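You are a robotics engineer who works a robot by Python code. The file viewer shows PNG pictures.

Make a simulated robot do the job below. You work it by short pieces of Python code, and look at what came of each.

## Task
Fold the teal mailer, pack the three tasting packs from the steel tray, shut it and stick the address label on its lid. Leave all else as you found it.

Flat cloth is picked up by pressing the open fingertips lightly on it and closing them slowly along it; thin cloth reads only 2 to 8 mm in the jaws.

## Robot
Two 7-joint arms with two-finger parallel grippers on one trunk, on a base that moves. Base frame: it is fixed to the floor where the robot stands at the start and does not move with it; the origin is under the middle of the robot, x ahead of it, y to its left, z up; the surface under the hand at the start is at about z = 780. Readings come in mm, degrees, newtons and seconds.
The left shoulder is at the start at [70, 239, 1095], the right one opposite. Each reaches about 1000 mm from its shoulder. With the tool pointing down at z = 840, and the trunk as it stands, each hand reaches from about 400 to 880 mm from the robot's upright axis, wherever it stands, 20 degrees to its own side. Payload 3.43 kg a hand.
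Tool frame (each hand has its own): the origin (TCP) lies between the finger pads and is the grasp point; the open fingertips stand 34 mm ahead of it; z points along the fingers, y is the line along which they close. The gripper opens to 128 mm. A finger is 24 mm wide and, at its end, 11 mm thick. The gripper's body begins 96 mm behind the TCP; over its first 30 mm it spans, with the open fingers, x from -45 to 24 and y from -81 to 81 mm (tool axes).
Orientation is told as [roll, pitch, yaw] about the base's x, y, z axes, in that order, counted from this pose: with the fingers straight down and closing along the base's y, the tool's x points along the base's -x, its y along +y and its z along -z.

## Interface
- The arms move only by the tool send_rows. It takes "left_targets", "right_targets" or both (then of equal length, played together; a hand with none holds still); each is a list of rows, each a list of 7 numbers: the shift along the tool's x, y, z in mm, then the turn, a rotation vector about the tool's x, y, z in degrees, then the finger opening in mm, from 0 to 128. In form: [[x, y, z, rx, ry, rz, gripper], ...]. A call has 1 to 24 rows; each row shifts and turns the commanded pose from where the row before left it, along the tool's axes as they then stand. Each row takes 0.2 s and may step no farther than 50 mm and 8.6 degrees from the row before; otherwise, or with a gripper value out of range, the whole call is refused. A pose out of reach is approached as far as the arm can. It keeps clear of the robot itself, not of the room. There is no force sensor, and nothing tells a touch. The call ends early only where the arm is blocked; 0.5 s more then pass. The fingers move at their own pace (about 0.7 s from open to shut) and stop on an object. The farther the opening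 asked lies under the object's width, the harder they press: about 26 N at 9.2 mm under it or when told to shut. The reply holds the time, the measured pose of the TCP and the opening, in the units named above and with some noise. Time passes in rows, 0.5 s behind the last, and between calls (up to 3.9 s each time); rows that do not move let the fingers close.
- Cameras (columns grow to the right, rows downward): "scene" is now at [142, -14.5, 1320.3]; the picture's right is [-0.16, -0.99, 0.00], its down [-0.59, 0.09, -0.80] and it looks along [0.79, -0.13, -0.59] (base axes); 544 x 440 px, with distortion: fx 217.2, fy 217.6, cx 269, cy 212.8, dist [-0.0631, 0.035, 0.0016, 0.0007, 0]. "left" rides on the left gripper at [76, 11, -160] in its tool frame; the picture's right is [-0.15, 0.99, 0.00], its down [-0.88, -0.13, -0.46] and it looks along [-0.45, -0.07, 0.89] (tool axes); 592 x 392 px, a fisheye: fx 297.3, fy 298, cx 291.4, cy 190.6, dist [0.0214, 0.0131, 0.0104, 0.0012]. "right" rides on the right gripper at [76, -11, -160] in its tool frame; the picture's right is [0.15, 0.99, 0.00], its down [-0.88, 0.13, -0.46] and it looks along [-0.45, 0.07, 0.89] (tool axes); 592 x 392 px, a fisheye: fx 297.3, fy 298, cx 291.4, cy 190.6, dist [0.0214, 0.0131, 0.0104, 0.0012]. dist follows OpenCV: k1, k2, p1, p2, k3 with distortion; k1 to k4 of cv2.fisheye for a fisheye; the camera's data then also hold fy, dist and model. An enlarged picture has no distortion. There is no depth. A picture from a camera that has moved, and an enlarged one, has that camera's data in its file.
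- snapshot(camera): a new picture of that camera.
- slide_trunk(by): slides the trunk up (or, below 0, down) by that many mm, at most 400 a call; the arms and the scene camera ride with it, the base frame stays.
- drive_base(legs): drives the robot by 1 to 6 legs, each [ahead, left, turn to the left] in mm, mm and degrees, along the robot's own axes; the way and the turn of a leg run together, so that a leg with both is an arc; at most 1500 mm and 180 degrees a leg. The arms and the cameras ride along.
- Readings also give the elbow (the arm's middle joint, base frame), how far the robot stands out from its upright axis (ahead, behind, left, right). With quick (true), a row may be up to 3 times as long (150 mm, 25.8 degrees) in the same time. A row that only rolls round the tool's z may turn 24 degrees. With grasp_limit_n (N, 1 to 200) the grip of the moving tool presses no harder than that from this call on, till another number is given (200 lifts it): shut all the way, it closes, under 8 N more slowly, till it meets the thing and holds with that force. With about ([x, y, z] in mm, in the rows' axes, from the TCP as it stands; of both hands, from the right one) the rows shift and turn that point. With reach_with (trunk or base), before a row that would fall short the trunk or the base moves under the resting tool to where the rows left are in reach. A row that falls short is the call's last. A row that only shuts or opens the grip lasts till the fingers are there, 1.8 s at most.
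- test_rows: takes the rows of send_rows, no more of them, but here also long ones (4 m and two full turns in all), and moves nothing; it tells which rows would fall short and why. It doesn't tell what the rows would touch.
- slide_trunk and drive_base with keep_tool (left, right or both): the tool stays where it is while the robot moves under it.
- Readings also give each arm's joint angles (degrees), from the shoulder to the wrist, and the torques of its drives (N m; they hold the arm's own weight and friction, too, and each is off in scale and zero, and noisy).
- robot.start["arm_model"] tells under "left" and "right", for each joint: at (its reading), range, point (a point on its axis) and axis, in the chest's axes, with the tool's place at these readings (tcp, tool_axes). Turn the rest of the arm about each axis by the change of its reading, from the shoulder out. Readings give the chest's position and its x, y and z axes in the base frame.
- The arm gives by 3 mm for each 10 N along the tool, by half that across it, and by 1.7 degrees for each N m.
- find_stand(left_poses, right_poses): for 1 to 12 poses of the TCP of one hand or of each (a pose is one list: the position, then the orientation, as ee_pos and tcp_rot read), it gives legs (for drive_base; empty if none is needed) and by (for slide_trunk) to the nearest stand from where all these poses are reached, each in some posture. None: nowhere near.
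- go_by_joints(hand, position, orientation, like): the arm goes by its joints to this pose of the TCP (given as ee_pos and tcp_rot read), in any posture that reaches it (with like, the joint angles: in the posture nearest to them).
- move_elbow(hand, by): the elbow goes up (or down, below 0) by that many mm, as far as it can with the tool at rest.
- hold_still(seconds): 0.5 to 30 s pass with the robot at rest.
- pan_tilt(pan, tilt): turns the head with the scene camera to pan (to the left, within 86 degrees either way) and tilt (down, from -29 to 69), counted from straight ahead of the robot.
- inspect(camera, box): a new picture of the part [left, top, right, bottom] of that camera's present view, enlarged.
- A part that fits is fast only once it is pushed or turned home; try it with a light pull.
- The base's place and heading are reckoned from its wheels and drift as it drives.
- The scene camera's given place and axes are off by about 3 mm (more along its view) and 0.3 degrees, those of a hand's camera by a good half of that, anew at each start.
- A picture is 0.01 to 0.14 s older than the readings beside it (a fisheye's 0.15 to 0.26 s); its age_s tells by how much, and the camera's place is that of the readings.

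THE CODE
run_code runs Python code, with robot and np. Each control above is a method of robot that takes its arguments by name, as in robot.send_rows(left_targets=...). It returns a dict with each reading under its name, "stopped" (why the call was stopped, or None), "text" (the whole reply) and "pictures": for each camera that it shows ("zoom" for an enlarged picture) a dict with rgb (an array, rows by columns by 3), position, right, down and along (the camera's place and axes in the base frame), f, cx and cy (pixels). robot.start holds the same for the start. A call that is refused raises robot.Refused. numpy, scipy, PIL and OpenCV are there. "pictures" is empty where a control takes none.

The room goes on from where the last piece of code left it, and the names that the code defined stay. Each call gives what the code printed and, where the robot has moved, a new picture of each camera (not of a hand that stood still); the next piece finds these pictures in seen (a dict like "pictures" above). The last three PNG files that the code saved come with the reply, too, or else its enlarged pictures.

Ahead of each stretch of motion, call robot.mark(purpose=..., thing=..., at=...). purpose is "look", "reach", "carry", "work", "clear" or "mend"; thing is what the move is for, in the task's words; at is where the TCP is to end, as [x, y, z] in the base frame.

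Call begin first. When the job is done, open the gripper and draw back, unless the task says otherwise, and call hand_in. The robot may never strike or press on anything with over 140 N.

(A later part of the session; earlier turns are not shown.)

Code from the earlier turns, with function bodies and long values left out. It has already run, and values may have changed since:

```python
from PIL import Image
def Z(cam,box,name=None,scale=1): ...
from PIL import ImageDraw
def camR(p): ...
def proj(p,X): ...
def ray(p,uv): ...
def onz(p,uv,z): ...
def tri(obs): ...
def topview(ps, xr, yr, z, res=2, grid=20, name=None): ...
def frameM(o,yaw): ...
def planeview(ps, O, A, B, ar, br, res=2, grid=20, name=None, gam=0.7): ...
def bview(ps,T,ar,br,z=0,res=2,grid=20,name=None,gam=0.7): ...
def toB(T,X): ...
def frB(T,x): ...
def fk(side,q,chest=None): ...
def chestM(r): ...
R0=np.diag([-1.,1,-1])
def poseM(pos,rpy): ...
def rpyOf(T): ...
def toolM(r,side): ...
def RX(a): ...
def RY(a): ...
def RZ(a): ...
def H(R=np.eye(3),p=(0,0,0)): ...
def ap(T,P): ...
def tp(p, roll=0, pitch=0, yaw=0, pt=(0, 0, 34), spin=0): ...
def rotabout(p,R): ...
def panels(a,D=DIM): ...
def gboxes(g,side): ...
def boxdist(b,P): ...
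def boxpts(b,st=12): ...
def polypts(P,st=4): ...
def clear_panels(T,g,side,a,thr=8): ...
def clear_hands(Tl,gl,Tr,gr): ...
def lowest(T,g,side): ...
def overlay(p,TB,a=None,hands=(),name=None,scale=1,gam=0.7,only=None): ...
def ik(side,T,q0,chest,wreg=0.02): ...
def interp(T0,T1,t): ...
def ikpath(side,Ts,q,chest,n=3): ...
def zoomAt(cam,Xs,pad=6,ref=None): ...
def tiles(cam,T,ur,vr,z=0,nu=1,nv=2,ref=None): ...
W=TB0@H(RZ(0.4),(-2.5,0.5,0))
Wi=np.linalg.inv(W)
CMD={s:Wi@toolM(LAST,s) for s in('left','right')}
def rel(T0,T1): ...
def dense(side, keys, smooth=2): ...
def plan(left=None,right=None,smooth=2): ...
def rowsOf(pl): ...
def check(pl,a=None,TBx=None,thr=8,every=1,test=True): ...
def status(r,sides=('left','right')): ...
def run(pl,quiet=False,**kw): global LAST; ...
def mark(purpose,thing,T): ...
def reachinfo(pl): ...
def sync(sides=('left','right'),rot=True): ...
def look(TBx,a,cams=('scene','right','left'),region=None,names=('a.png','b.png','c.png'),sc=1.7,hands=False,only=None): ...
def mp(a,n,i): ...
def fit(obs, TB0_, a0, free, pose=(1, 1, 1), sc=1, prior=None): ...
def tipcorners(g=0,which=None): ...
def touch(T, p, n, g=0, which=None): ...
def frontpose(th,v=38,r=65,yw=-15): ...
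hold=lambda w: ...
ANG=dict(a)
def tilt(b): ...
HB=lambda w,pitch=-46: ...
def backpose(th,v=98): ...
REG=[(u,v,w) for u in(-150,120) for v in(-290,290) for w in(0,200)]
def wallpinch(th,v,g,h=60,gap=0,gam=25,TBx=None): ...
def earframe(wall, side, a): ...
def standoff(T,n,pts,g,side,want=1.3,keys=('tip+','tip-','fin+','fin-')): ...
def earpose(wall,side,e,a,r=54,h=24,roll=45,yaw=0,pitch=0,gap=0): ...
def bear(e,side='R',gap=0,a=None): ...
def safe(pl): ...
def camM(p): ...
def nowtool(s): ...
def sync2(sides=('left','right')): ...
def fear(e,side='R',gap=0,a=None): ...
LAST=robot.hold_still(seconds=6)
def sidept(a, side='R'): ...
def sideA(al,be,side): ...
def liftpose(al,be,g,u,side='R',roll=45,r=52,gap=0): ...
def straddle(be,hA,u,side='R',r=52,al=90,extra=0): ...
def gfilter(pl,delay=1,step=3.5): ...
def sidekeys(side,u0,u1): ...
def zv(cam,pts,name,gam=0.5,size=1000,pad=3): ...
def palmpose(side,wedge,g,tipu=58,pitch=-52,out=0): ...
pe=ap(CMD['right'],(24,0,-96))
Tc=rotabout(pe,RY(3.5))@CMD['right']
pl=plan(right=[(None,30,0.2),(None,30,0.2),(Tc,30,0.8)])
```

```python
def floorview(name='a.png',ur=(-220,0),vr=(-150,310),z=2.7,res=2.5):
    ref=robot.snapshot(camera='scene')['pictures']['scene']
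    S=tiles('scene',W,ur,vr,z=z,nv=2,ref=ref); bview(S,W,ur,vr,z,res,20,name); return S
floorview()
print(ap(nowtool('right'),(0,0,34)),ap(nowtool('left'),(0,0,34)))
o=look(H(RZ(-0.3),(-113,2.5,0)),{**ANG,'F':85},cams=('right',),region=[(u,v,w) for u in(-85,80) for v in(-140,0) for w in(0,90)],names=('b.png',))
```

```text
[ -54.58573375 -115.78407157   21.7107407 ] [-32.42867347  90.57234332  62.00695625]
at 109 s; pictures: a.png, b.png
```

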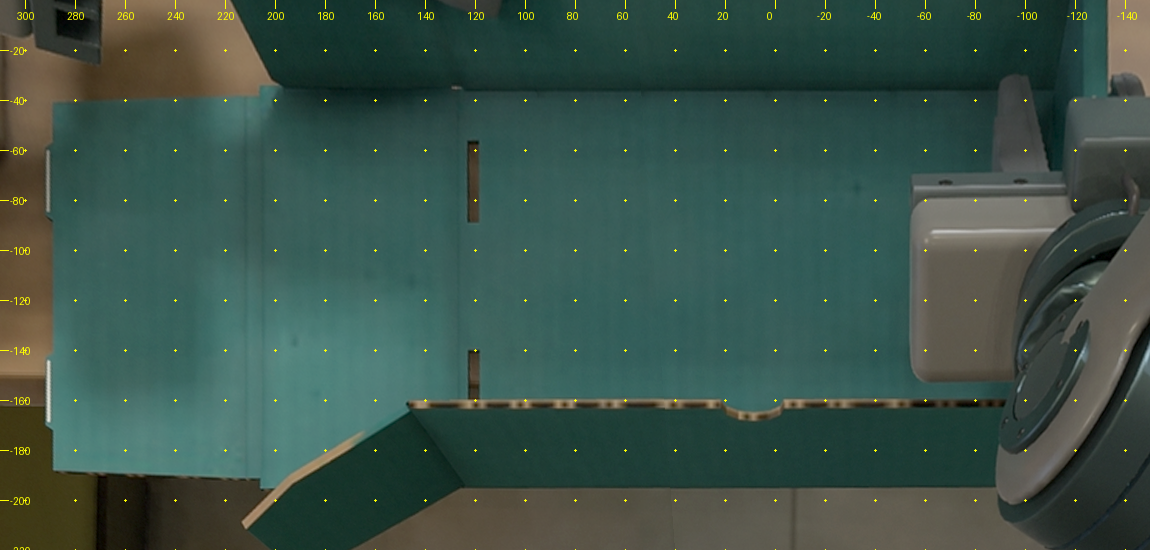

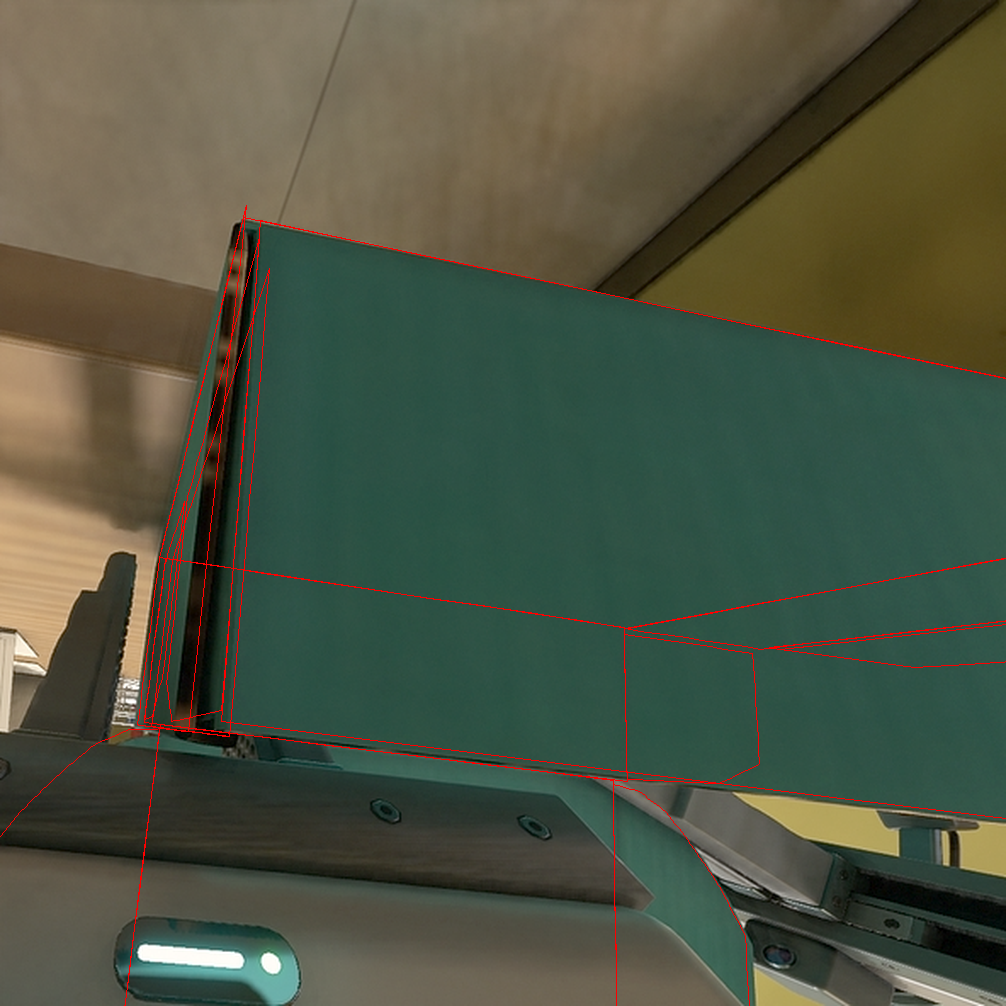

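```python
TB=H(RZ(-0.1),(-114.5,2,0)); sync2()
Th=TB@palmpose('R',88,9,57,out=0.5)
pl=plan(right=[(Th,30,0.4),(None,0,0.6)]); pl['right']=[(T,30 if i<1 else 0) for i,(T,g) in enumerate(pl['right'])]
mark('reach','teal mailer right side wall, to hold the box',Th); run(pl)
ANG.update(B=84,F=85,BL=7,DL=4,FL=-32)
T0=CMD['left']; Tout=T0@H(p=(0,2,-128))
keys=[(T0@H(p=(0,2,0)),48,0.4),(Tout,48,0.8),(TB@tp((104,222,70),-52,0,0,spin=-40) ,15,0.8)]
print(rpyOf(np.linalg.inv(TB)@Tout))
Tb=TB@tp((110,207,32),-48,0,-3)
keys=[(T0@H(p=(0,2,0)),48,0.4),(Tout,48,0.8),(interp(Tout,Tb,0.5)@H(p=(0,0,-14)),20,1.2),(Tb,0,1.2),(TB@bear(5,'L',gap=6),0,0.4)]
pl=plan(left=keys); reachinfo(pl); check(pl)
for i,(T,g) in enumerate(pl['left']): print(i,clear_panels(np.linalg.inv(TB)@T,g,'left',ANG,10),min(lowest(T,g,'left').values()))
```

```text
left tip [-31.6  92.2  62.2] err [ 0.8  1.8 -0.3] [-0.8 -0.1 -0. ] g 2.7 q [ 43.  50. -57.  93. 126. -57. -76.] tq [19.52, 11.69, 10.01, 1.19, -0.5, 0.19, -0.24] elb [-317.  507.  218.]
right tip [ -56.3 -118.7   25. ] err [ 1.4  0.5 -1.9] [-0.6 -0.   0.1] g 9.2 q [  94.    6. -142.  131. -160.   93.  -33.] tq [33.07, -1.29, 7.77, 2.51, -0.46, 1.01, 0.06] elb [-111. -308.  423.]
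t 110.5 stopped None chest z 1196.7
[ -5.37379911 -64.8705387  -85.10068578]
left shoulder-wrist 579.0 614.0
left rows 20 max step 32.0 max turn 7.3
hands (172.3, 'tip-', 'body', 0)
every row is in reach
0 {'B': ('tip+', 8.1), 'BL': ('tip+', 8.2), 'lid': ('tip+', 7.6), 'DL': ('body', 5.7)} 44.4
1 {} 46.6
2 {} 57.9
3 {} 71.4
4 {} 84.9
5 {} 95.6
6 {} 95.0
7 {} 87.0
8 {} 79.7
9 {} 73.1
10 {} 67.3
11 {} 61.7
12 {} 54.7
13 {} 47.7
14 {} 41.2
15 {} 35.1
16 {} 29.3
17 {} 24.6
18 {} 21.6
19 {'BL': ('tip-', 8.9)} 19.3
at 111 s; pictures: scene, right
```

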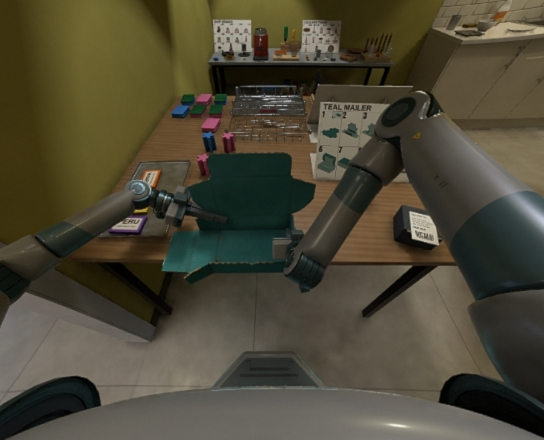

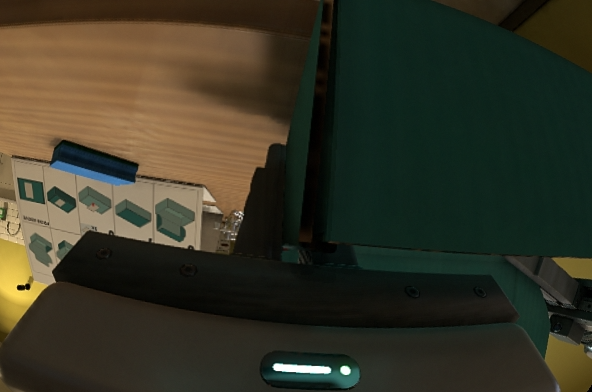

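```python
Tc=CMD['right'].copy(); Tc[2,3]-=4
p0=plan(left=[(None,8,0.2),(None,20,0.2),(T0@H(p=(0,2,0)),48,0.2)],right=[(Tc,0,0.4)])
mark('clear','teal mailer back wall',Tout); run(p0)
zv('left',[(-85,-118,-5),(60,-118,-5),(-85,-118,105),(60,-118,105)],'a.png',0.4)
o=look(TB,ANG,cams=('scene',),region=REG,names=('b.png',))
```

```text
left tip [-27.1  92.6  60.6] err [ 3.3  2.1 -1.4] [-0.2 -0.3  0. ] g 47.8 q [ 44.  50. -57.  93. 125. -57. -76.] tq [20.1, 9.74, 9.89, 2.13, 0.56, 0.37, -0.16] elb [-317.  509.  213.]
right tip [ -55.9 -117.8   21.9] err [ 1.8  1.2 -0.9] [-0.1  0.2  0.1] g 9.2 q [  94.    6. -142.  131. -160.   93.  -33.] tq [24.55, -3.2, 5.51, 2.7, 0.04, -0.19, 0.08] elb [-111. -313.  421.]
t 112.1 stopped None chest z 1196.3
at 112 s; pictures: scene, left, a.png, b.png
```

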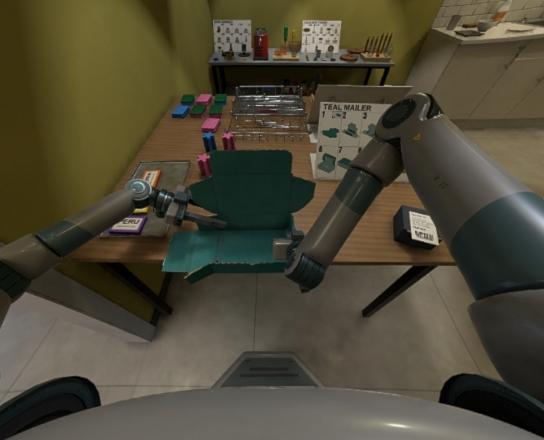

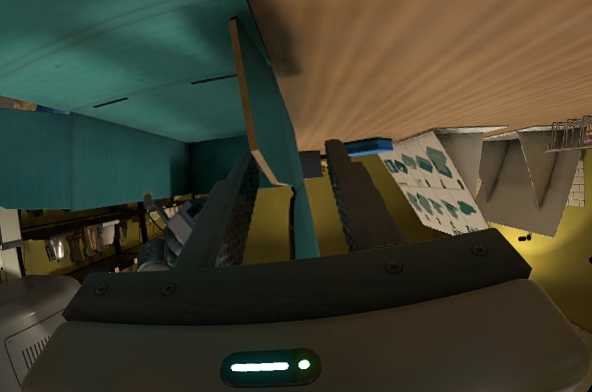

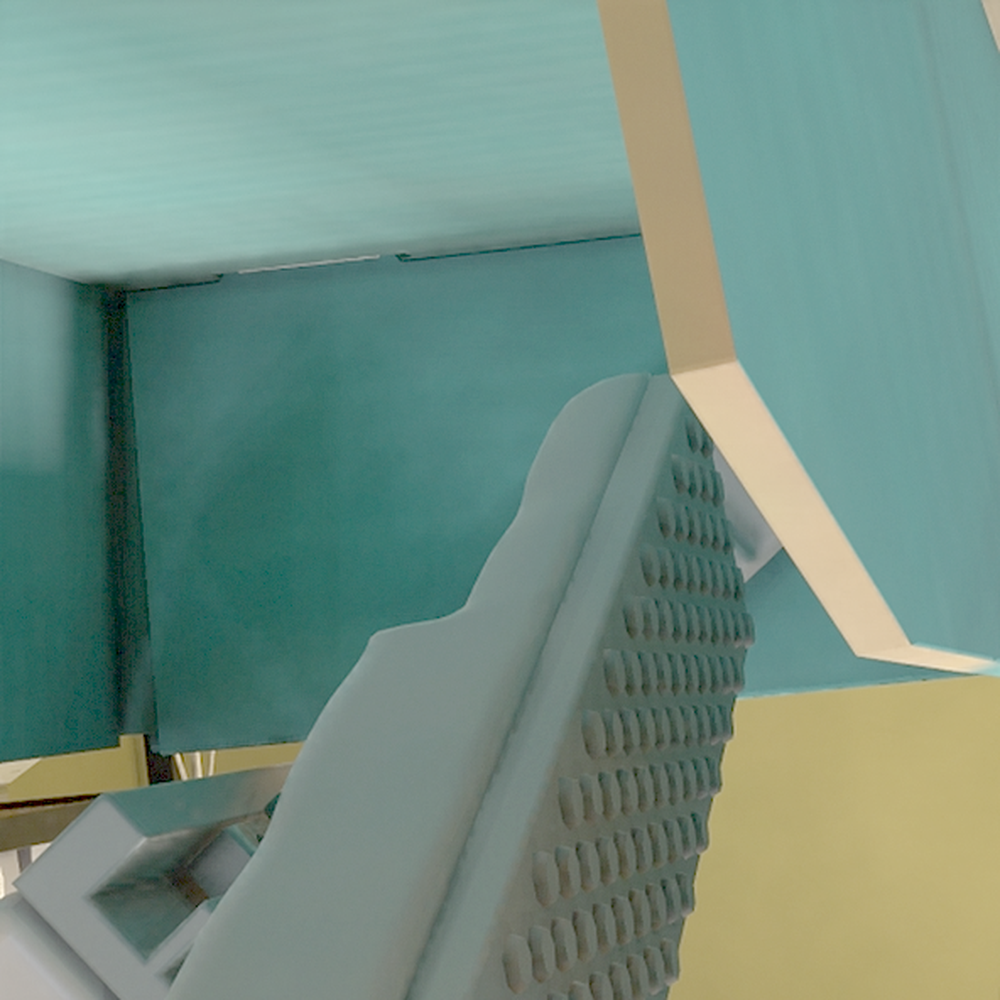

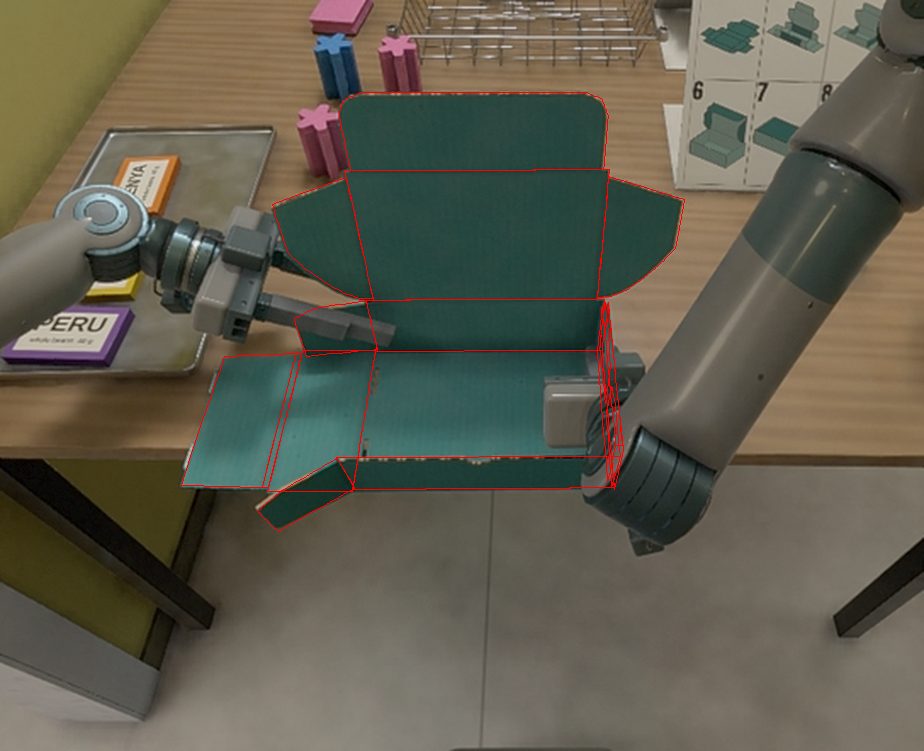

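```python
sync2(('left',)); T0=CMD['left']; Tout=T0@H(p=(0,0,-128))
keys=[(Tout,48,0.9),(interp(Tout,Tb,0.5)@H(p=(0,0,-14)),20,1.2),(Tb,0,1.2),(TB@bear(5,'L',gap=6),0,0.4)]
pl=gfilter(plan(left=keys),delay=0)
if safe(pl):
    mark('reach','teal mailer left back ear',pl['left'][-1][0]); run(pl)
    keys=[(TB@bear(e,'L'),0,0.2) for e in (8,22,40,58,78,98,118,138,155,168,174)]+[(None,0,0.4)]+[(TB@bear(e,'L'),0,0.2) for e in (155,130,104,80)]+[(TB@bear(60,'L',gap=8),0,0.3)]
    sync2(('left',)); pl=plan(left=keys,smooth=1); check(pl,test=False)
    if safe(pl):
        mark('work','teal mailer left back ear',TB@bear(174,'L')); run(pl)
REGL=[(u,v,w) for u in(-130,110) for v in(290,0) for w in(0,90)]
o=look(TB,{**ANG,'BL':85},cams=('scene','left'),region=REGL)
```

```text
every row is in reach
left tip [-13.4 178.   25.9] err [ 2.6  0.1 -1.6] [-0.2 -0.5 -0.3] g 0.0 q [ 59.  56. -75.  89. 120. -60.  12.] tq [22.68, 8.22, 12.1, 0.45, 0.51, 0.12, -0.19] elb [-299.  535.  285.]
right tip [ -55.9 -117.8   21.9] err [ 1.7  1.2 -1. ] [-0.1 -0.1  0.1] g 9.2 q [  94.    6. -142.  132. -160.   93.  -33.] tq [26.01, -2.95, 5.26, 1.66, -0.13, 0.4, 0.14] elb [-110. -312.  418.]
t 116.6 stopped None chest z 1193.6
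left rows 19 max step 22.5 max turn 3.8
hands (160.4, 'tip-', 'body', 8)
every row is in reach
left tip [-67.4 171.2  32.8] err [ 0.2  2.8 -0.2] [-0.3 -0.2 -0.4] g 0.0 q [ 58.  63. -79. 103. 118. -49.  20.] tq [18.62, 9.26, 10.73, 0.87, 0.36, 0.23, -0.28] elb [-340.  562.  304.]
right tip [ -55.4 -120.3   21.4] err [ 2.3 -1.3 -1.5] [-0.1  0.   0. ] g 9.2 q [  94.    6. -142.  131. -160.   93.  -32.] tq [25.52, -3.08, 6.04, 1.67, -0.26, 0.46, 0.12] elb [-110. -312.  418.]
t 121.0 stopped None chest z 1196.8
at 121 s; pictures: scene, left, a.png, b.png
```

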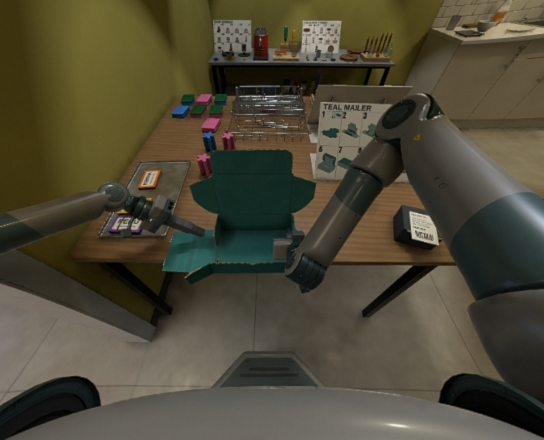

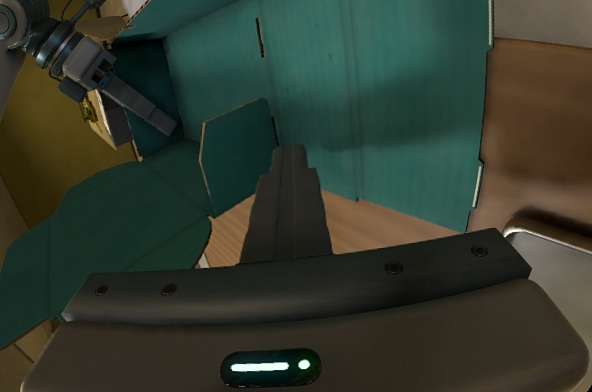

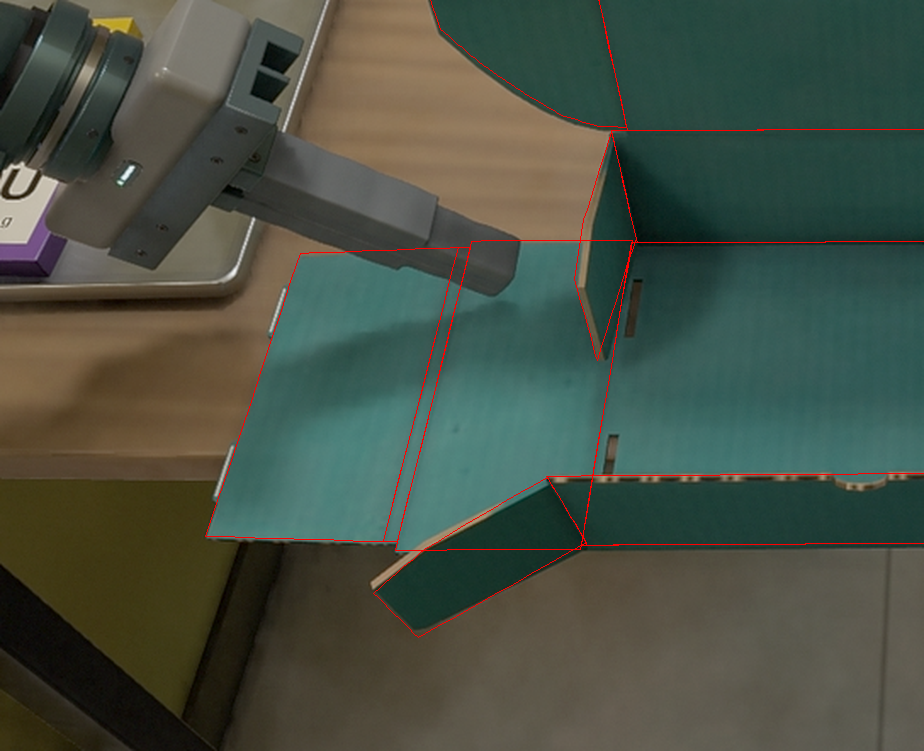

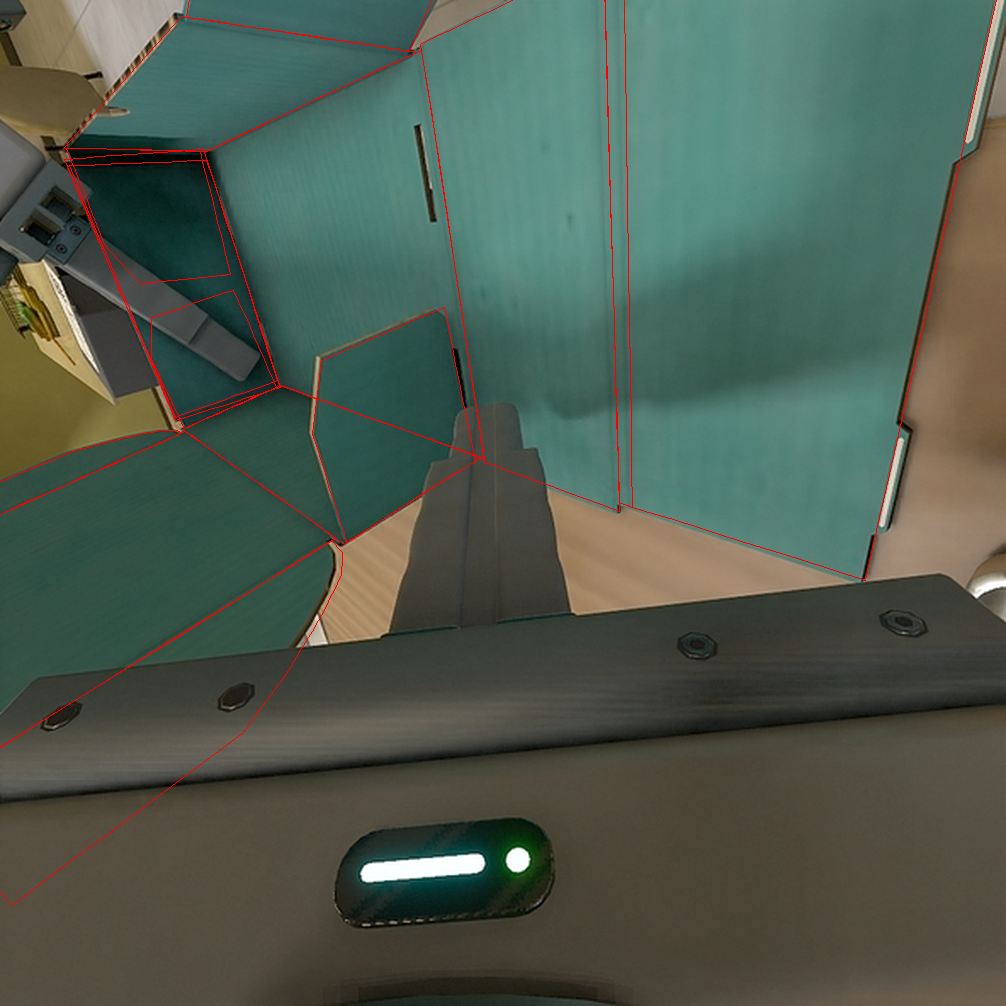

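```python
import inspect as _ins
ANG.update(BL=87)
print(REG,REGL)
o=look(TB,ANG,('scene','left'),REGL,('a.png','b.png'))
Image.fromarray(robot.snapshot(camera='scene')['pictures']['scene']['rgb']).resize((1088,880),Image.LANCZOS).save('c.png')
status(LAST) if 'r' in _ins.signature(status).parameters else status()
```

```text
[(-150, -290, 0), (-150, -290, 200), (-150, 290, 0), (-150, 290, 200), (120, -290, 0), (120, -290, 200), (120, 290, 0), (120, 290, 200)] [(-130, 290, 0), (-130, 290, 90), (-130, 0, 0), (-130, 0, 90), (110, 290, 0), (110, 290, 90), (110, 0, 0), (110, 0, 90)]
left tip [-67.4 171.2  32.8] err [ 0.2  2.8 -0.2] [-0.3 -0.2 -0.4] g 0.0 q [ 58.  63. -79. 103. 118. -49.  20.] tq [18.62, 9.26, 10.73, 0.87, 0.36, 0.23, -0.28] elb [-340.  562.  304.]
right tip [ -55.4 -120.3   21.4] err [ 2.3 -1.3 -1.5] [-0.1  0.   0. ] g 9.2 q [  94.    6. -142.  131. -160.   93.  -32.] tq [25.52, -3.08, 6.04, 1.67, -0.26, 0.46, 0.12] elb [-110. -312.  418.]
t 121.0 stopped None chest z 1196.8
at 121 s; pictures: a.png, b.png, c.png
```

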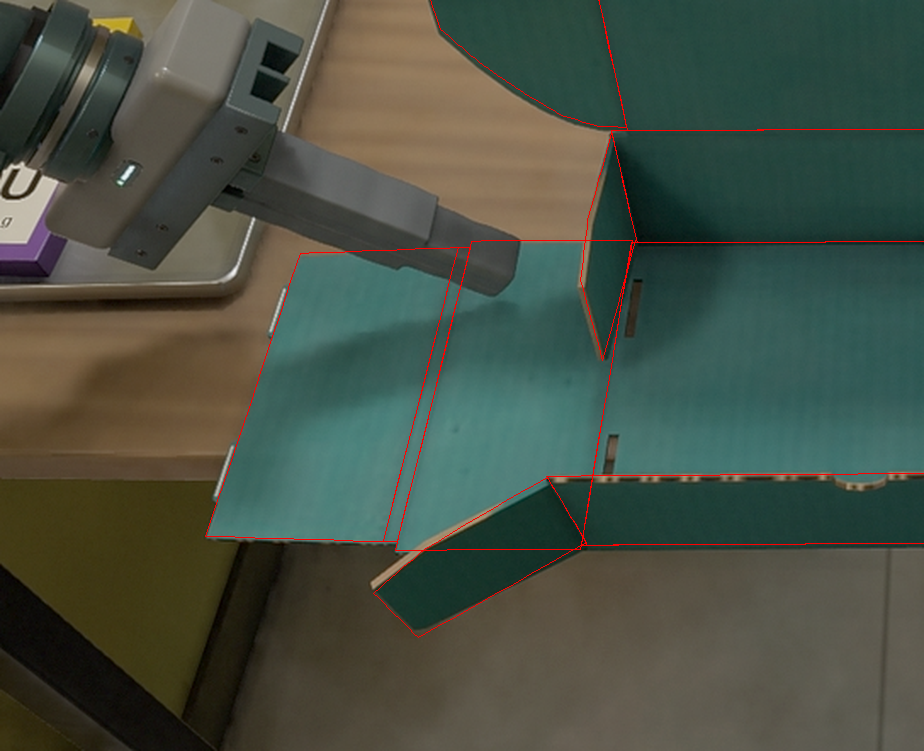

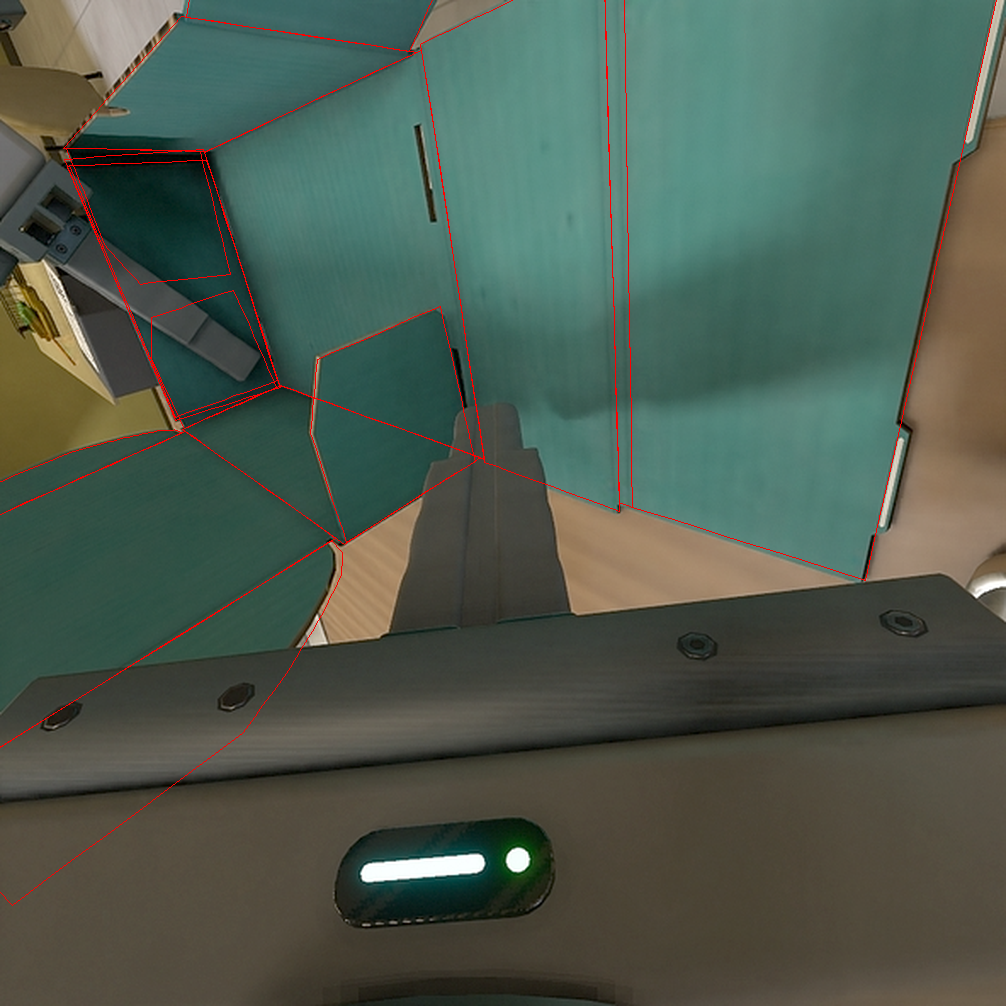

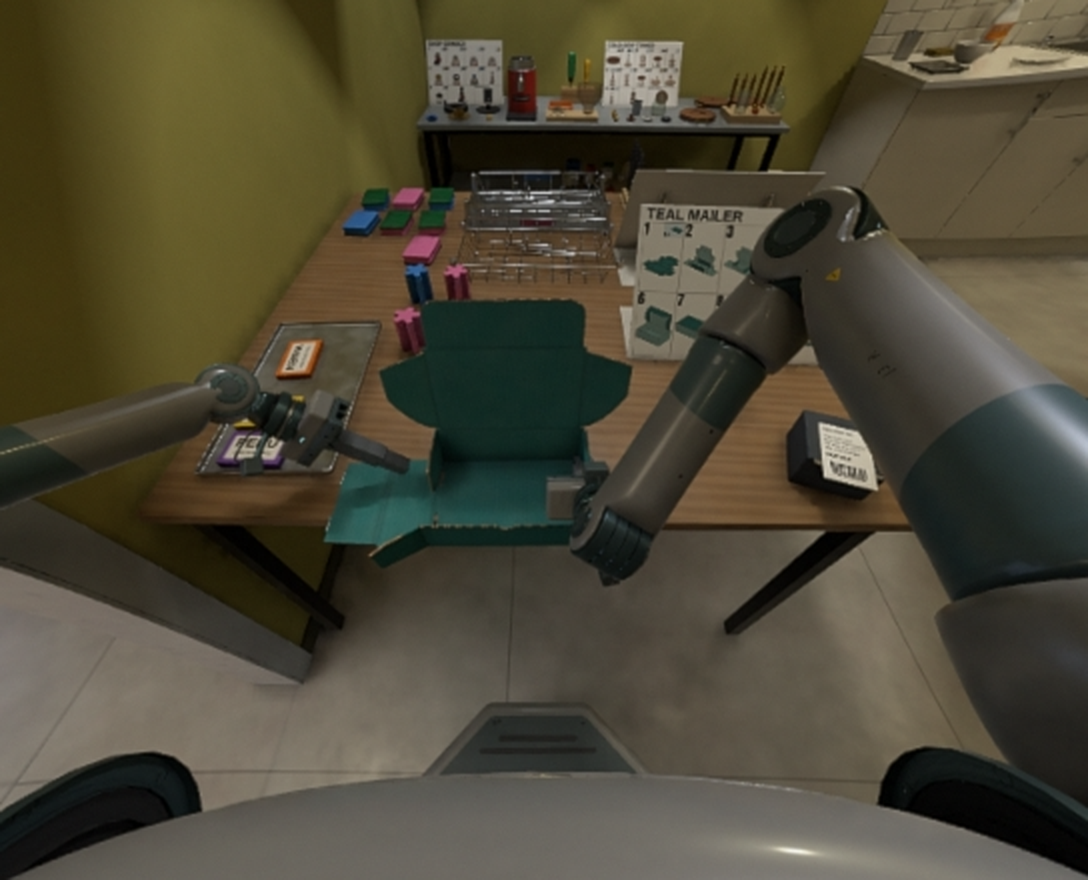

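```python
sync2(('left',))
def fearplan():
    ks=[(TB@tp((-40,200,36),-48,0,4),0,0.6),(TB@tp((-120,216,30),-48,0,6),0,0.5),(TB@tp((-156,196,22),-48,0,7),0,0.4),(TB@fear(-32,'L',gap=7),0,0.4)]
    for e in (-22,-5,15,35,55,75,95,115,135,150,163,172,174):
        ks.append((TB@fear(e,'L'),0,0.2))
    ks.append((TB@fear(174,'L'),0,0.5))
    for e in (160,135,110,85):
        ks.append((TB@fear(e,'L',gap=2),0,0.2))
    ks.append((TB@fear(58,'L',gap=8),0,0.3))
    return ks
ks=fearplan()
for T,g,dt in ks: print(ap(np.linalg.inv(TB)@T,(0,0,34)).round(1), clear_hands(T,0,CMD['right'],9))
pl=plan(left=ks)
check(pl,ANG,TB,thr=4,every=2)
reachinfo(pl)
q=ikpath('left',[(i,k[0]) for i,k in enumerate(ks[:18:2])],np.array(LAST['left_joint angles']),Wi@chestM(LAST))
for e in (120,150,165,174):
    print(e,clear_panels(fear(e,'L'),0,'left',{**ANG,'FL':e},6))
```

```text
[-40. 200.  36.] (249.1, 'tip-', 'body')
[-120.  216.   30.] (271.7, 'tip-', 'body')
[-156.  196.   22.] (261.4, 'tip-', 'body')
[-140.3  147.3   22.1] (212.6, 'tip-', 'body')
[-122.9  162.    23.6] (221.8, 'tip-', 'body')
[-102.2  172.9   25.4] (228.2, 'tip-', 'body')
[-82.7 176.7  27.1] (229.6, 'tip-', 'body')
[-63.4 173.6  28.8] (224.9, 'tip-', 'body')
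[-45.6 163.   30.4] (214.0, 'tip-', 'body')
[-32.5 145.2  31.5] (197.1, 'tip-', 'body')
[-27.2 124.4  32. ] (177.6, 'tip-', 'body')
[-28.1 107.9  31.9] (161.9, 'tip-', 'body')
[-34.2  91.7  31.3] (146.5, 'tip-', 'body')
[-42.8  80.6  30.6] (136.0, 'tip-', 'body')
[-52.6  72.9  29.7] (128.2, 'tip-', 'body')
[-60.5  68.9  29. ] (123.7, 'tip-', 'body')
[-62.3  68.2  28.9] (122.9, 'tip-', 'body')
[-62.3  68.2  28.9] (122.9, 'tip-', 'body')
[-48.1  75.3  30.1] (130.6, 'tip-', 'body')
[-32.3  93.6  31.5] (148.4, 'tip-', 'body')
[-26.4 114.9  32. ] (168.7, 'tip-', 'body')
[-29.  136.7  31.8] (189.2, 'tip-', 'body')
[-47.5 167.7  30.2] (218.6, 'tip-', 'body')
left rows 31 max step 32.5 max turn 3.0
hands (123.0, 'tip-', 'body', 22)
  left 10 {'FL': ('tip-', -5.2)}
every row is in reach
left shoulder-wrist 369.0 509.0
left 0 [ 54.  75. -81. 117. 116. -42.  21.] err 0.0 elbow [-412.  604.  335.]
left 1 [ 46.  85. -87. 132. 105. -27.  26.] err 0.0 elbow [-482.  624.  370.]
left 2 [ 49.  79. -86. 131.  98. -30.  37.] err 0.0 elbow [-442.  613.  341.]
left 3 [ 51.  76. -83. 124. 109. -36.  28.] err 0.0 elbow [-425.  608.  336.]
left 4 [ 54.  71. -82. 119. 110. -40.  28.] err 0.0 elbow [-392.  594.  320.]
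left 5 [ 56.  65. -82. 118. 107. -41.  33.] err 0.0 elbow [-356.  574.  304.]
left 6 [ 57.  61. -83. 118. 104. -42.  35.] err 0.0 elbow [-332.  558.  294.]
left 7 [ 58.  60. -84. 120. 102. -43.  36.] err 0.0 elbow [-323.  551.  288.]
left 8 [ 57.  59. -85. 121. 102. -43.  36.] err 0.0 elbow [-322.  550.  286.]
120 {'FL': ('tip-', 0.6)}
150 {'FL': ('tip-', 1.2)}
165 {'FL': ('tip-', 0.8)}
174 {'FL': ('tip-', 1.6)}
at 121 s; pictures: scene
```

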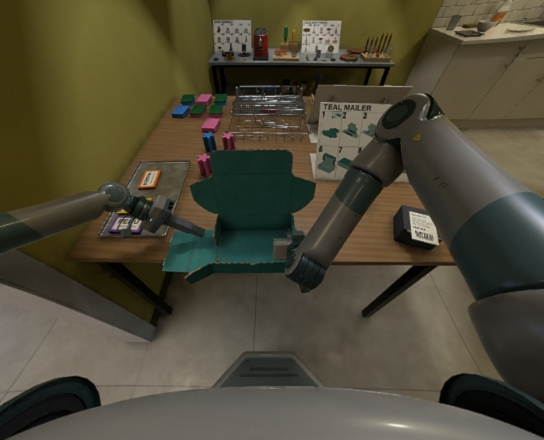

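```python
ref=robot.snapshot(camera='scene')['pictures']['scene']
im=Image.fromarray((255*(ref['rgb']/255.)**0.6).astype(np.uint8)).resize((1360,1100),Image.LANCZOS); d=ImageDraw.Draw(im)
for P in ([(-260,623,w) for w in range(-780,400,40)],[(u,623,-780) for u in range(-900,-250,40)],[(u,720,-780) for u in range(-900,-250,40)],[(-412,604,335),(-482,624,370)]):
    uv=proj(ref,ap(W,P))*2.5
    for x,y in uv: d.ellipse([x-2,y-2,x+2,y+2],fill='red')
im.save('a.png')
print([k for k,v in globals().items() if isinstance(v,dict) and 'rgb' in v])
```

```text
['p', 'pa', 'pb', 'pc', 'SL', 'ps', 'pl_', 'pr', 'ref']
at 121 s; pictures: a.png
```

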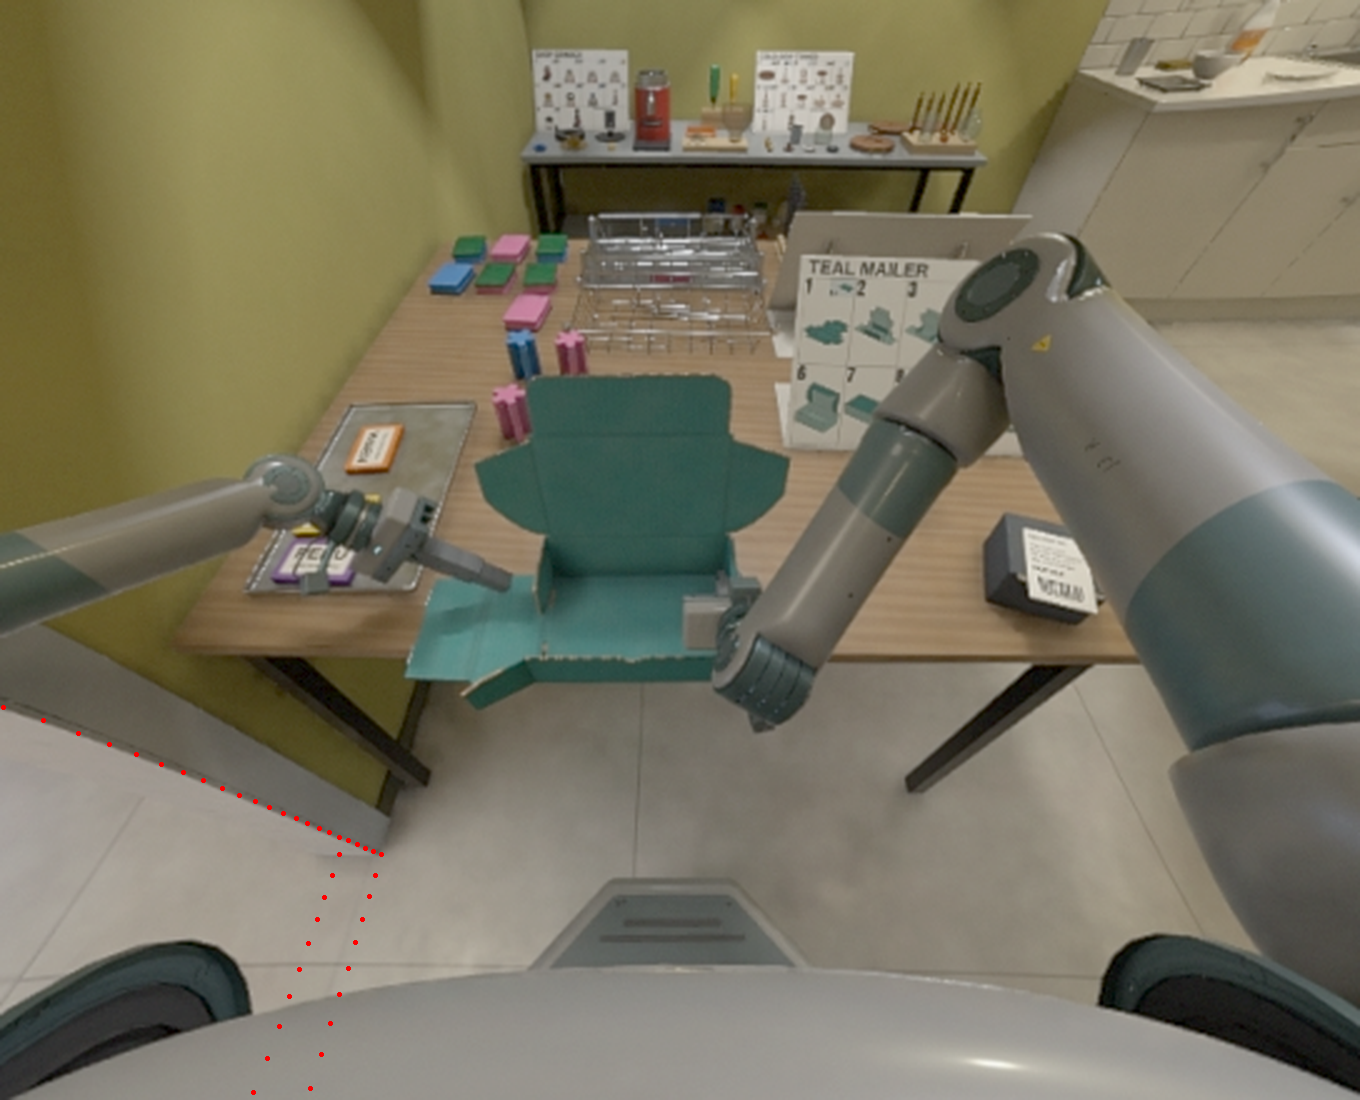

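```python
ks=fearplan()
mark('reach','left front ear of the mailer',ks[3][0])
r=run(plan(left=ks[:4]))
mark('work','left front ear of the mailer',ks[16][0])
r=run(plan(left=ks[4:]))
ANG.update(FL=86)
o=look(TB,ANG,('scene','left'),REGL,('a.png','b.png'))
```

```text
left tip [-252.9  149.7   22.7] err [1.5 0.2 0.6] [-0.1 -0.4 -0.1] g 0.0 q [ 48.  79. -87. 135.  89. -28.  45.] tq [10.3, 12.77, 7.95, 3.72, 0.01, 0.65, -0.34] elb [-444.  612.  336.]
right tip [ -55.5 -120.2   21.3] err [ 2.3 -1.2 -1.6] [-0.1  0.   0. ] g 9.2 q [  94.    6. -142.  131. -160.   93.  -32.] tq [25.75, -2.65, 5.53, 2.75, 0.15, -0.63, 0.07] elb [-110. -312.  418.]
t 123.5 stopped None chest z 1195.6
left tip [-157.7  169.3   29.5] err [ 3.9 -0.4 -0.7] [-0.2 -0.3 -0. ] g 0.0 q [ 54.  72. -82. 119. 111. -40.  27.] tq [15.96, 10.28, 10.25, 1.01, 0.29, 0.2, -0.11] elb [-399.  593.  322.]
right tip [ -55.5 -120.3   21.2] err [ 2.2 -1.3 -1.7] [-0.1  0.   0. ] g 9.2 q [  94.    6. -142.  131. -160.   93.  -33.] tq [25.67, -2.22, 5.81, 2.36, 0.69, -1.26, 0.07] elb [-109. -316.  415.]
t 128.1 stopped None chest z 1193.2
at 128 s; pictures: scene, left, a.png, b.png
```

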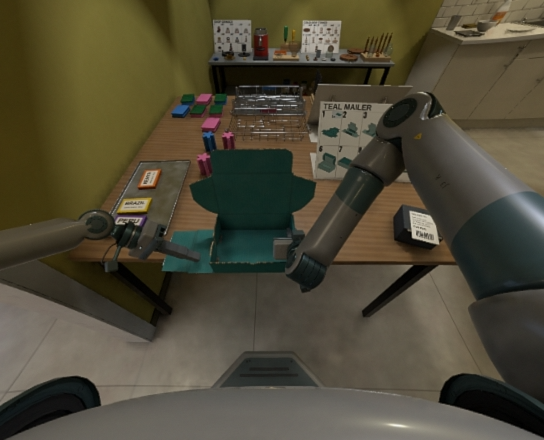

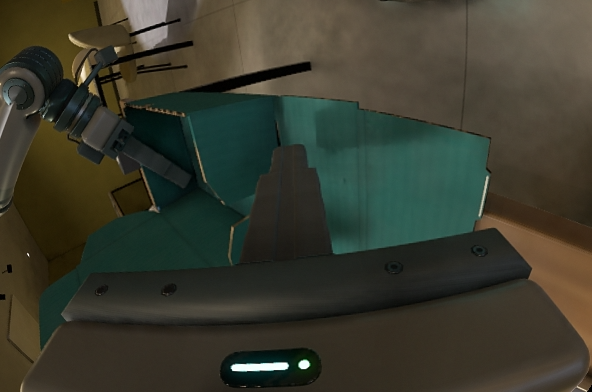

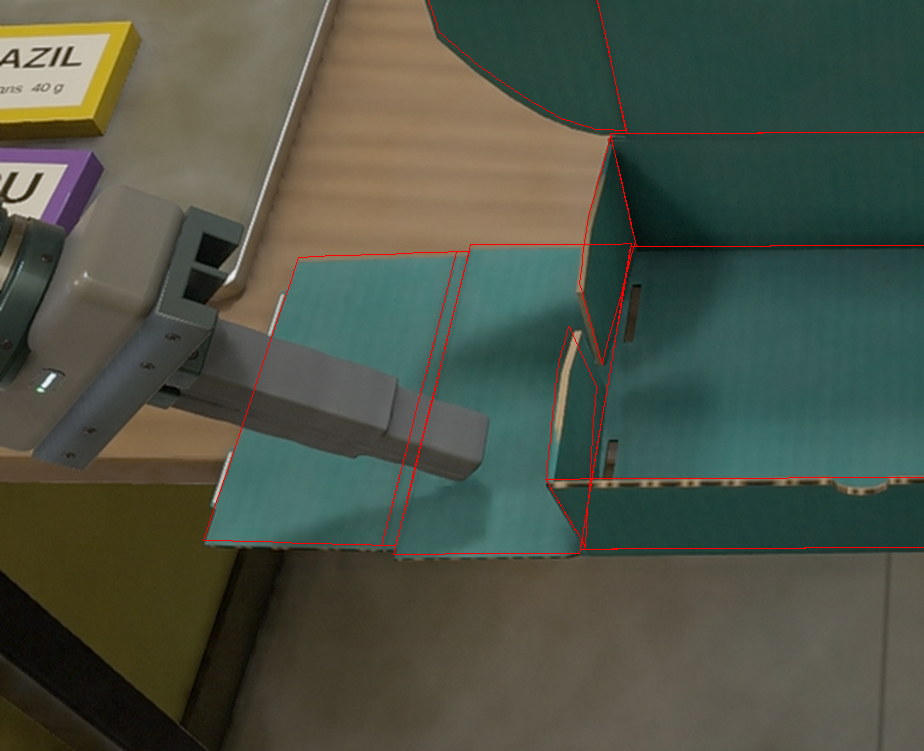

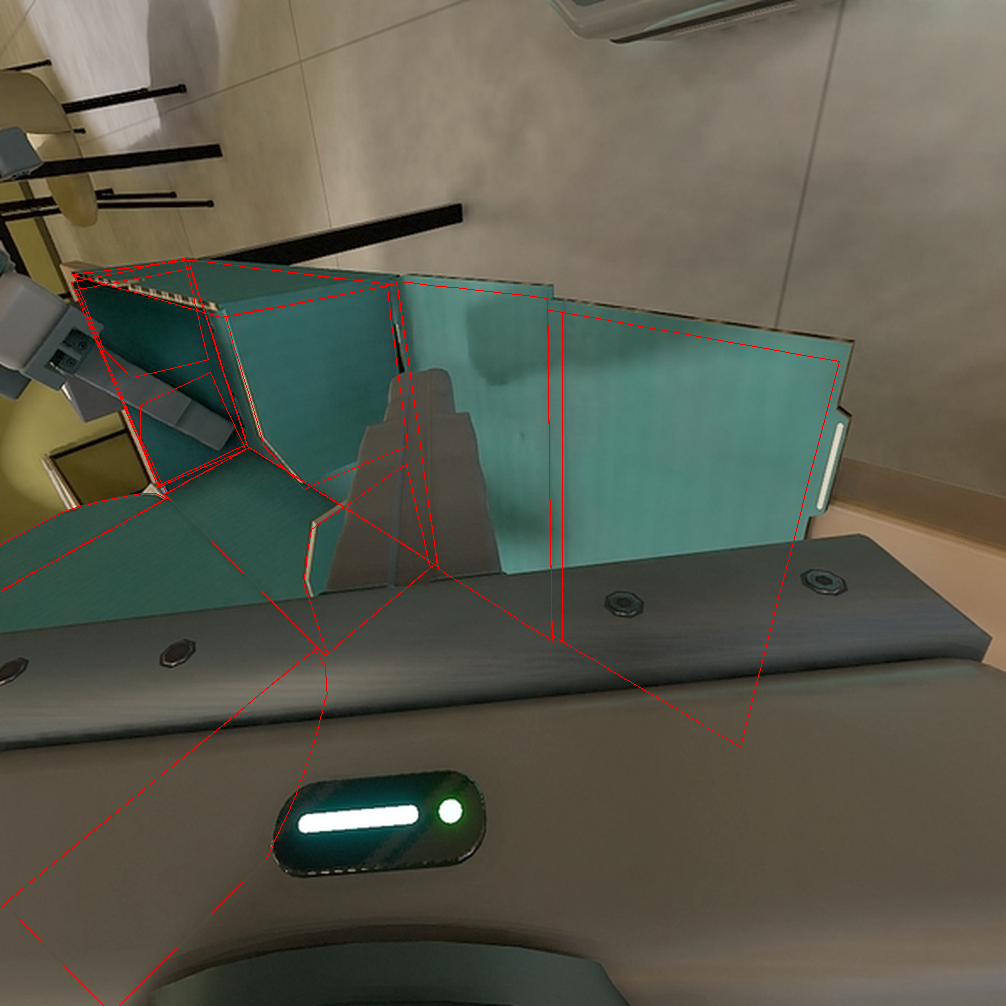

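```python
obs=[(o['left'],('L2',3),(853,340)),(o['scene'],('L2',3),(204,546)),(o['scene'],('L2',2),(298,258)),(o['left'],('L',3),(552,284)),(o['scene'],('L',3),(396,559)),(o['left'],('L',0),(402,275)),(o['scene'],('B',3),(635,246))]
T_,a_=fit(obs,TB,ANG,['L','L2'],sc=1.7)
def tq(p,roll,pitch,pt=(0,0,34),yaw=0):
    R=RZ(yaw)@RX(roll)@RY(pitch)@R0
    return H(R,np.asarray(p,float)-R@np.asarray(pt,float))
def liftp(al,be,g,u,pitch,side='L',roll=45,r=52,gap=0):
    if pitch==0: return liftpose(al,be,g,u,side,roll,r,gap)
    t=1 if side=='L' else -1; h2,e,n=sidept(sideA(al,be,side),side); u_=np.array([u,0,0.])
    tipo=(12,-t*(g/2+11),34)
    if al+be<45:
        s=77-r; fd=np.array([0,-t*np.sin(np.radians(roll)),-np.cos(np.radians(roll))])
        T=tq(h2+77*e+(1.3+gap)*n+s*fd,-t*roll,pitch,pt=tipo)
    else:
        C=h2+r*e+(1.3+gap)*n; T=touch(tq(C,-t*roll,pitch,pt=tipo),C,n,g,-t)
    T[0,3]+=u-ap(T,(0,0,34))[0]; return T
def stradp(be,hA,u,pitch,side='L',r=52,al=90,rmax=90):
    t=1 if side=='L' else -1; h2,e,n=sidept(sideA(al,be,side),side)
    B=h2+r*e+1.3*n; a_=np.radians(al)
    A=np.array([0,t*123.3,1.3])+hA*np.array([0,t*np.cos(a_),np.sin(a_)])+1.3*np.array([0,t*np.sin(a_),-np.cos(a_)])
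    d=B-A; g=np.linalg.norm(d); rho=np.degrees(np.arctan2(d[2],abs(d[1])))
    T=tq((A+B)/2,-t*rho,pitch,pt=(12,0,34)); T[0,3]+=u-ap(T,(0,0,34))[0]; return T,g,rho
def sidekeys2(u0=-66,u1=54):
    seq=[(0,0,0,0,0,.3),(8,0,0,0,0,.25),(18,4,0,0,0,.25),(30,9,10,.1,-3,.3),(43,14,26,.28,-10,.3),(56,20,46,.48,-17,.3),(68,26,64,.68,-24,.3),(79,32,76,.86,-31,.3),(87,40,80,1,-37,.3),(89,56,80,1,-41,.3)]
    ks=[(liftp(al,be,g,u0+(u1-u0)*f,pt),g,dt,(al,be)) for al,be,g,f,pt,dt in seq]
    for be,hA,r,pt,dt in ((75,38,52,-44,.35),(92,40,52,-46,.35),(106,39,53,-48,.3),(120,36,54,-49,.3),(134,32,56,-50,.3),(148,27,58,-51,.3),(161,22.5,60,-52,.3),(171,19.5,62,-52,.3)):
        T,g,rho=stradp(be,hA,u1,pt,r=r,al=89); ks.append((T,g,dt,(89,be)))
    ks.append((palmpose('L',88,9,u1+2),9,.3,(90,180)))
    return ks
SK=sidekeys2()
for T,g,dt,(al,be) in SK:
    a={**ANG,'FL':90,'BL':90,**sideA(al,be,'L')}
    print(al,be,'g',round(g,1),'tip',ap(T,(0,0,34)).round(1),'roll',np.degrees(np.arcsin(T[2,1])).round(1),clear_panels(T,g,'left',a,8),'low',min(lowest(T,g,'left').values()),clear_hands(TB@T,g,CMD['right'],9)[0])
```

```text
pose [-116.     2.5    0. ] yaw 0.0 {'L': -2.2, 'L2': 3.5} res [2.6 0.5 2.2 1.9 1.3 2.6 1.7]
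0 0 g 0 tip [-66.  275.7 -25.5] roll -45.0 {'L2': ('tip-', 0.9)} low -33.2 337.6
8 0 g 0 tip [-66.  274.3  -2.9] roll -45.0 {'L2': ('tip-', 1.0)} low -10.6 330.1
18 4 g 0 tip [-66.  266.3  30. ] roll -45.0 {'L2': ('tip-', 1.2)} low 22.3 315.9
30 9 g 10 tip [-54.  251.7  63.2] roll -45.0 {'L2': ('tip-', 1.3)} low 51.5 294.0
43 14 g 26 tip [-32.4 233.   87.4] roll -45.0 {'L2': ('tip-', 1.5)} low 68.9 268.5
56 20 g 46 tip [ -8.4 210.4 101.1] roll -45.0 {'L2': ('tip-', 1.7)} low 74.6 238.0
68 26 g 64 tip [ 15.6 185.5 105.8] roll -45.0 {'L2': ('tip-', 2.0)} low 71.9 206.8
79 32 g 76 tip [ 37.2 159.5 103.9] roll -45.0 {'L2': ('tip-', 1.3)} low 64.8 180.1
87 40 g 80 tip [ 54.  136.6  97.6] roll -45.0 {'L2': ('tip-', 1.9)} low 56.4 162.1
89 56 g 80 tip [ 54.  122.8  87.9] roll -45.0 {'L2': ('tip-', 2.6)} low 46.3 150.3
89 75 g 81.9 tip [ 54.  104.7  75.6] roll -48.9 {'BL': ('tip+', 5.2), 'L': ('tip+', 2.5), 'L2': ('tip-', 2.0)} low 31.0 137.1
89 92 g 71.9 tip [ 54.  102.1  70.1] roll -37.7 {'BL': ('tip+', 5.1), 'L': ('tip+', 1.8), 'L2': ('tip-', 1.9)} low 34.5 133.1
89 106 g 65.0 tip [ 54.  101.2  63.8] roll -29.0 {'BL': ('tip+', 4.9), 'L': ('tip+', 1.7), 'L2': ('tip-', 1.9)} low 34.9 129.6
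89 120 g 57.7 tip [ 54.  101.8  56.4] roll -21.8 {'BL': ('tip+', 4.9), 'L': ('tip+', 1.5), 'L2': ('tip-', 2.3)} low 33.2 118.4
89 134 g 49.4 tip [ 54.  103.6  48.4] roll -14.7 {'BL': ('tip+', 4.7), 'L': ('tip+', 1.5), 'L2': ('tip-', 1.5)} low 30.5 109.2
89 148 g 39.3 tip [ 54.  107.1  40.6] roll -9.0 {'BL': ('tip+', 4.6), 'L': ('tip+', 1.4), 'L2': ('tip-', 2.0)} low 26.6 104.7
89 161 g 28.0 tip [ 54.  111.7  34.2] roll -4.0 {'FL': ('fin+', 7.6), 'BL': ('tip+', 4.5), 'L': ('tip+', 1.4), 'L1': ('fin+', 4.3), 'L2': ('tip-', 1.4)} low 23.0 103.0
89 171 g 18.3 tip [ 54.  115.6  30. ] roll 1.4 {'FL': ('fin+', 3.2), 'BL': ('fin+', 3.2), 'L': ('fin+', -1.2), 'L1': ('fin+', -1.2), 'L2': ('tip-', 1.7)} low 20.1 99.1
90 180 g 9 tip [ 56.  120.4  26.9] roll 0.0 {'FL': ('fin+', 4.4), 'BL': ('tip+', 4.4), 'L': ('tip+', 1.6), 'L1': ('fin-', 1.4), 'L2': ('tip-', 1.4)} low 17.4 107.3
at 128 s; pictures: none, as the robot has not moved
```

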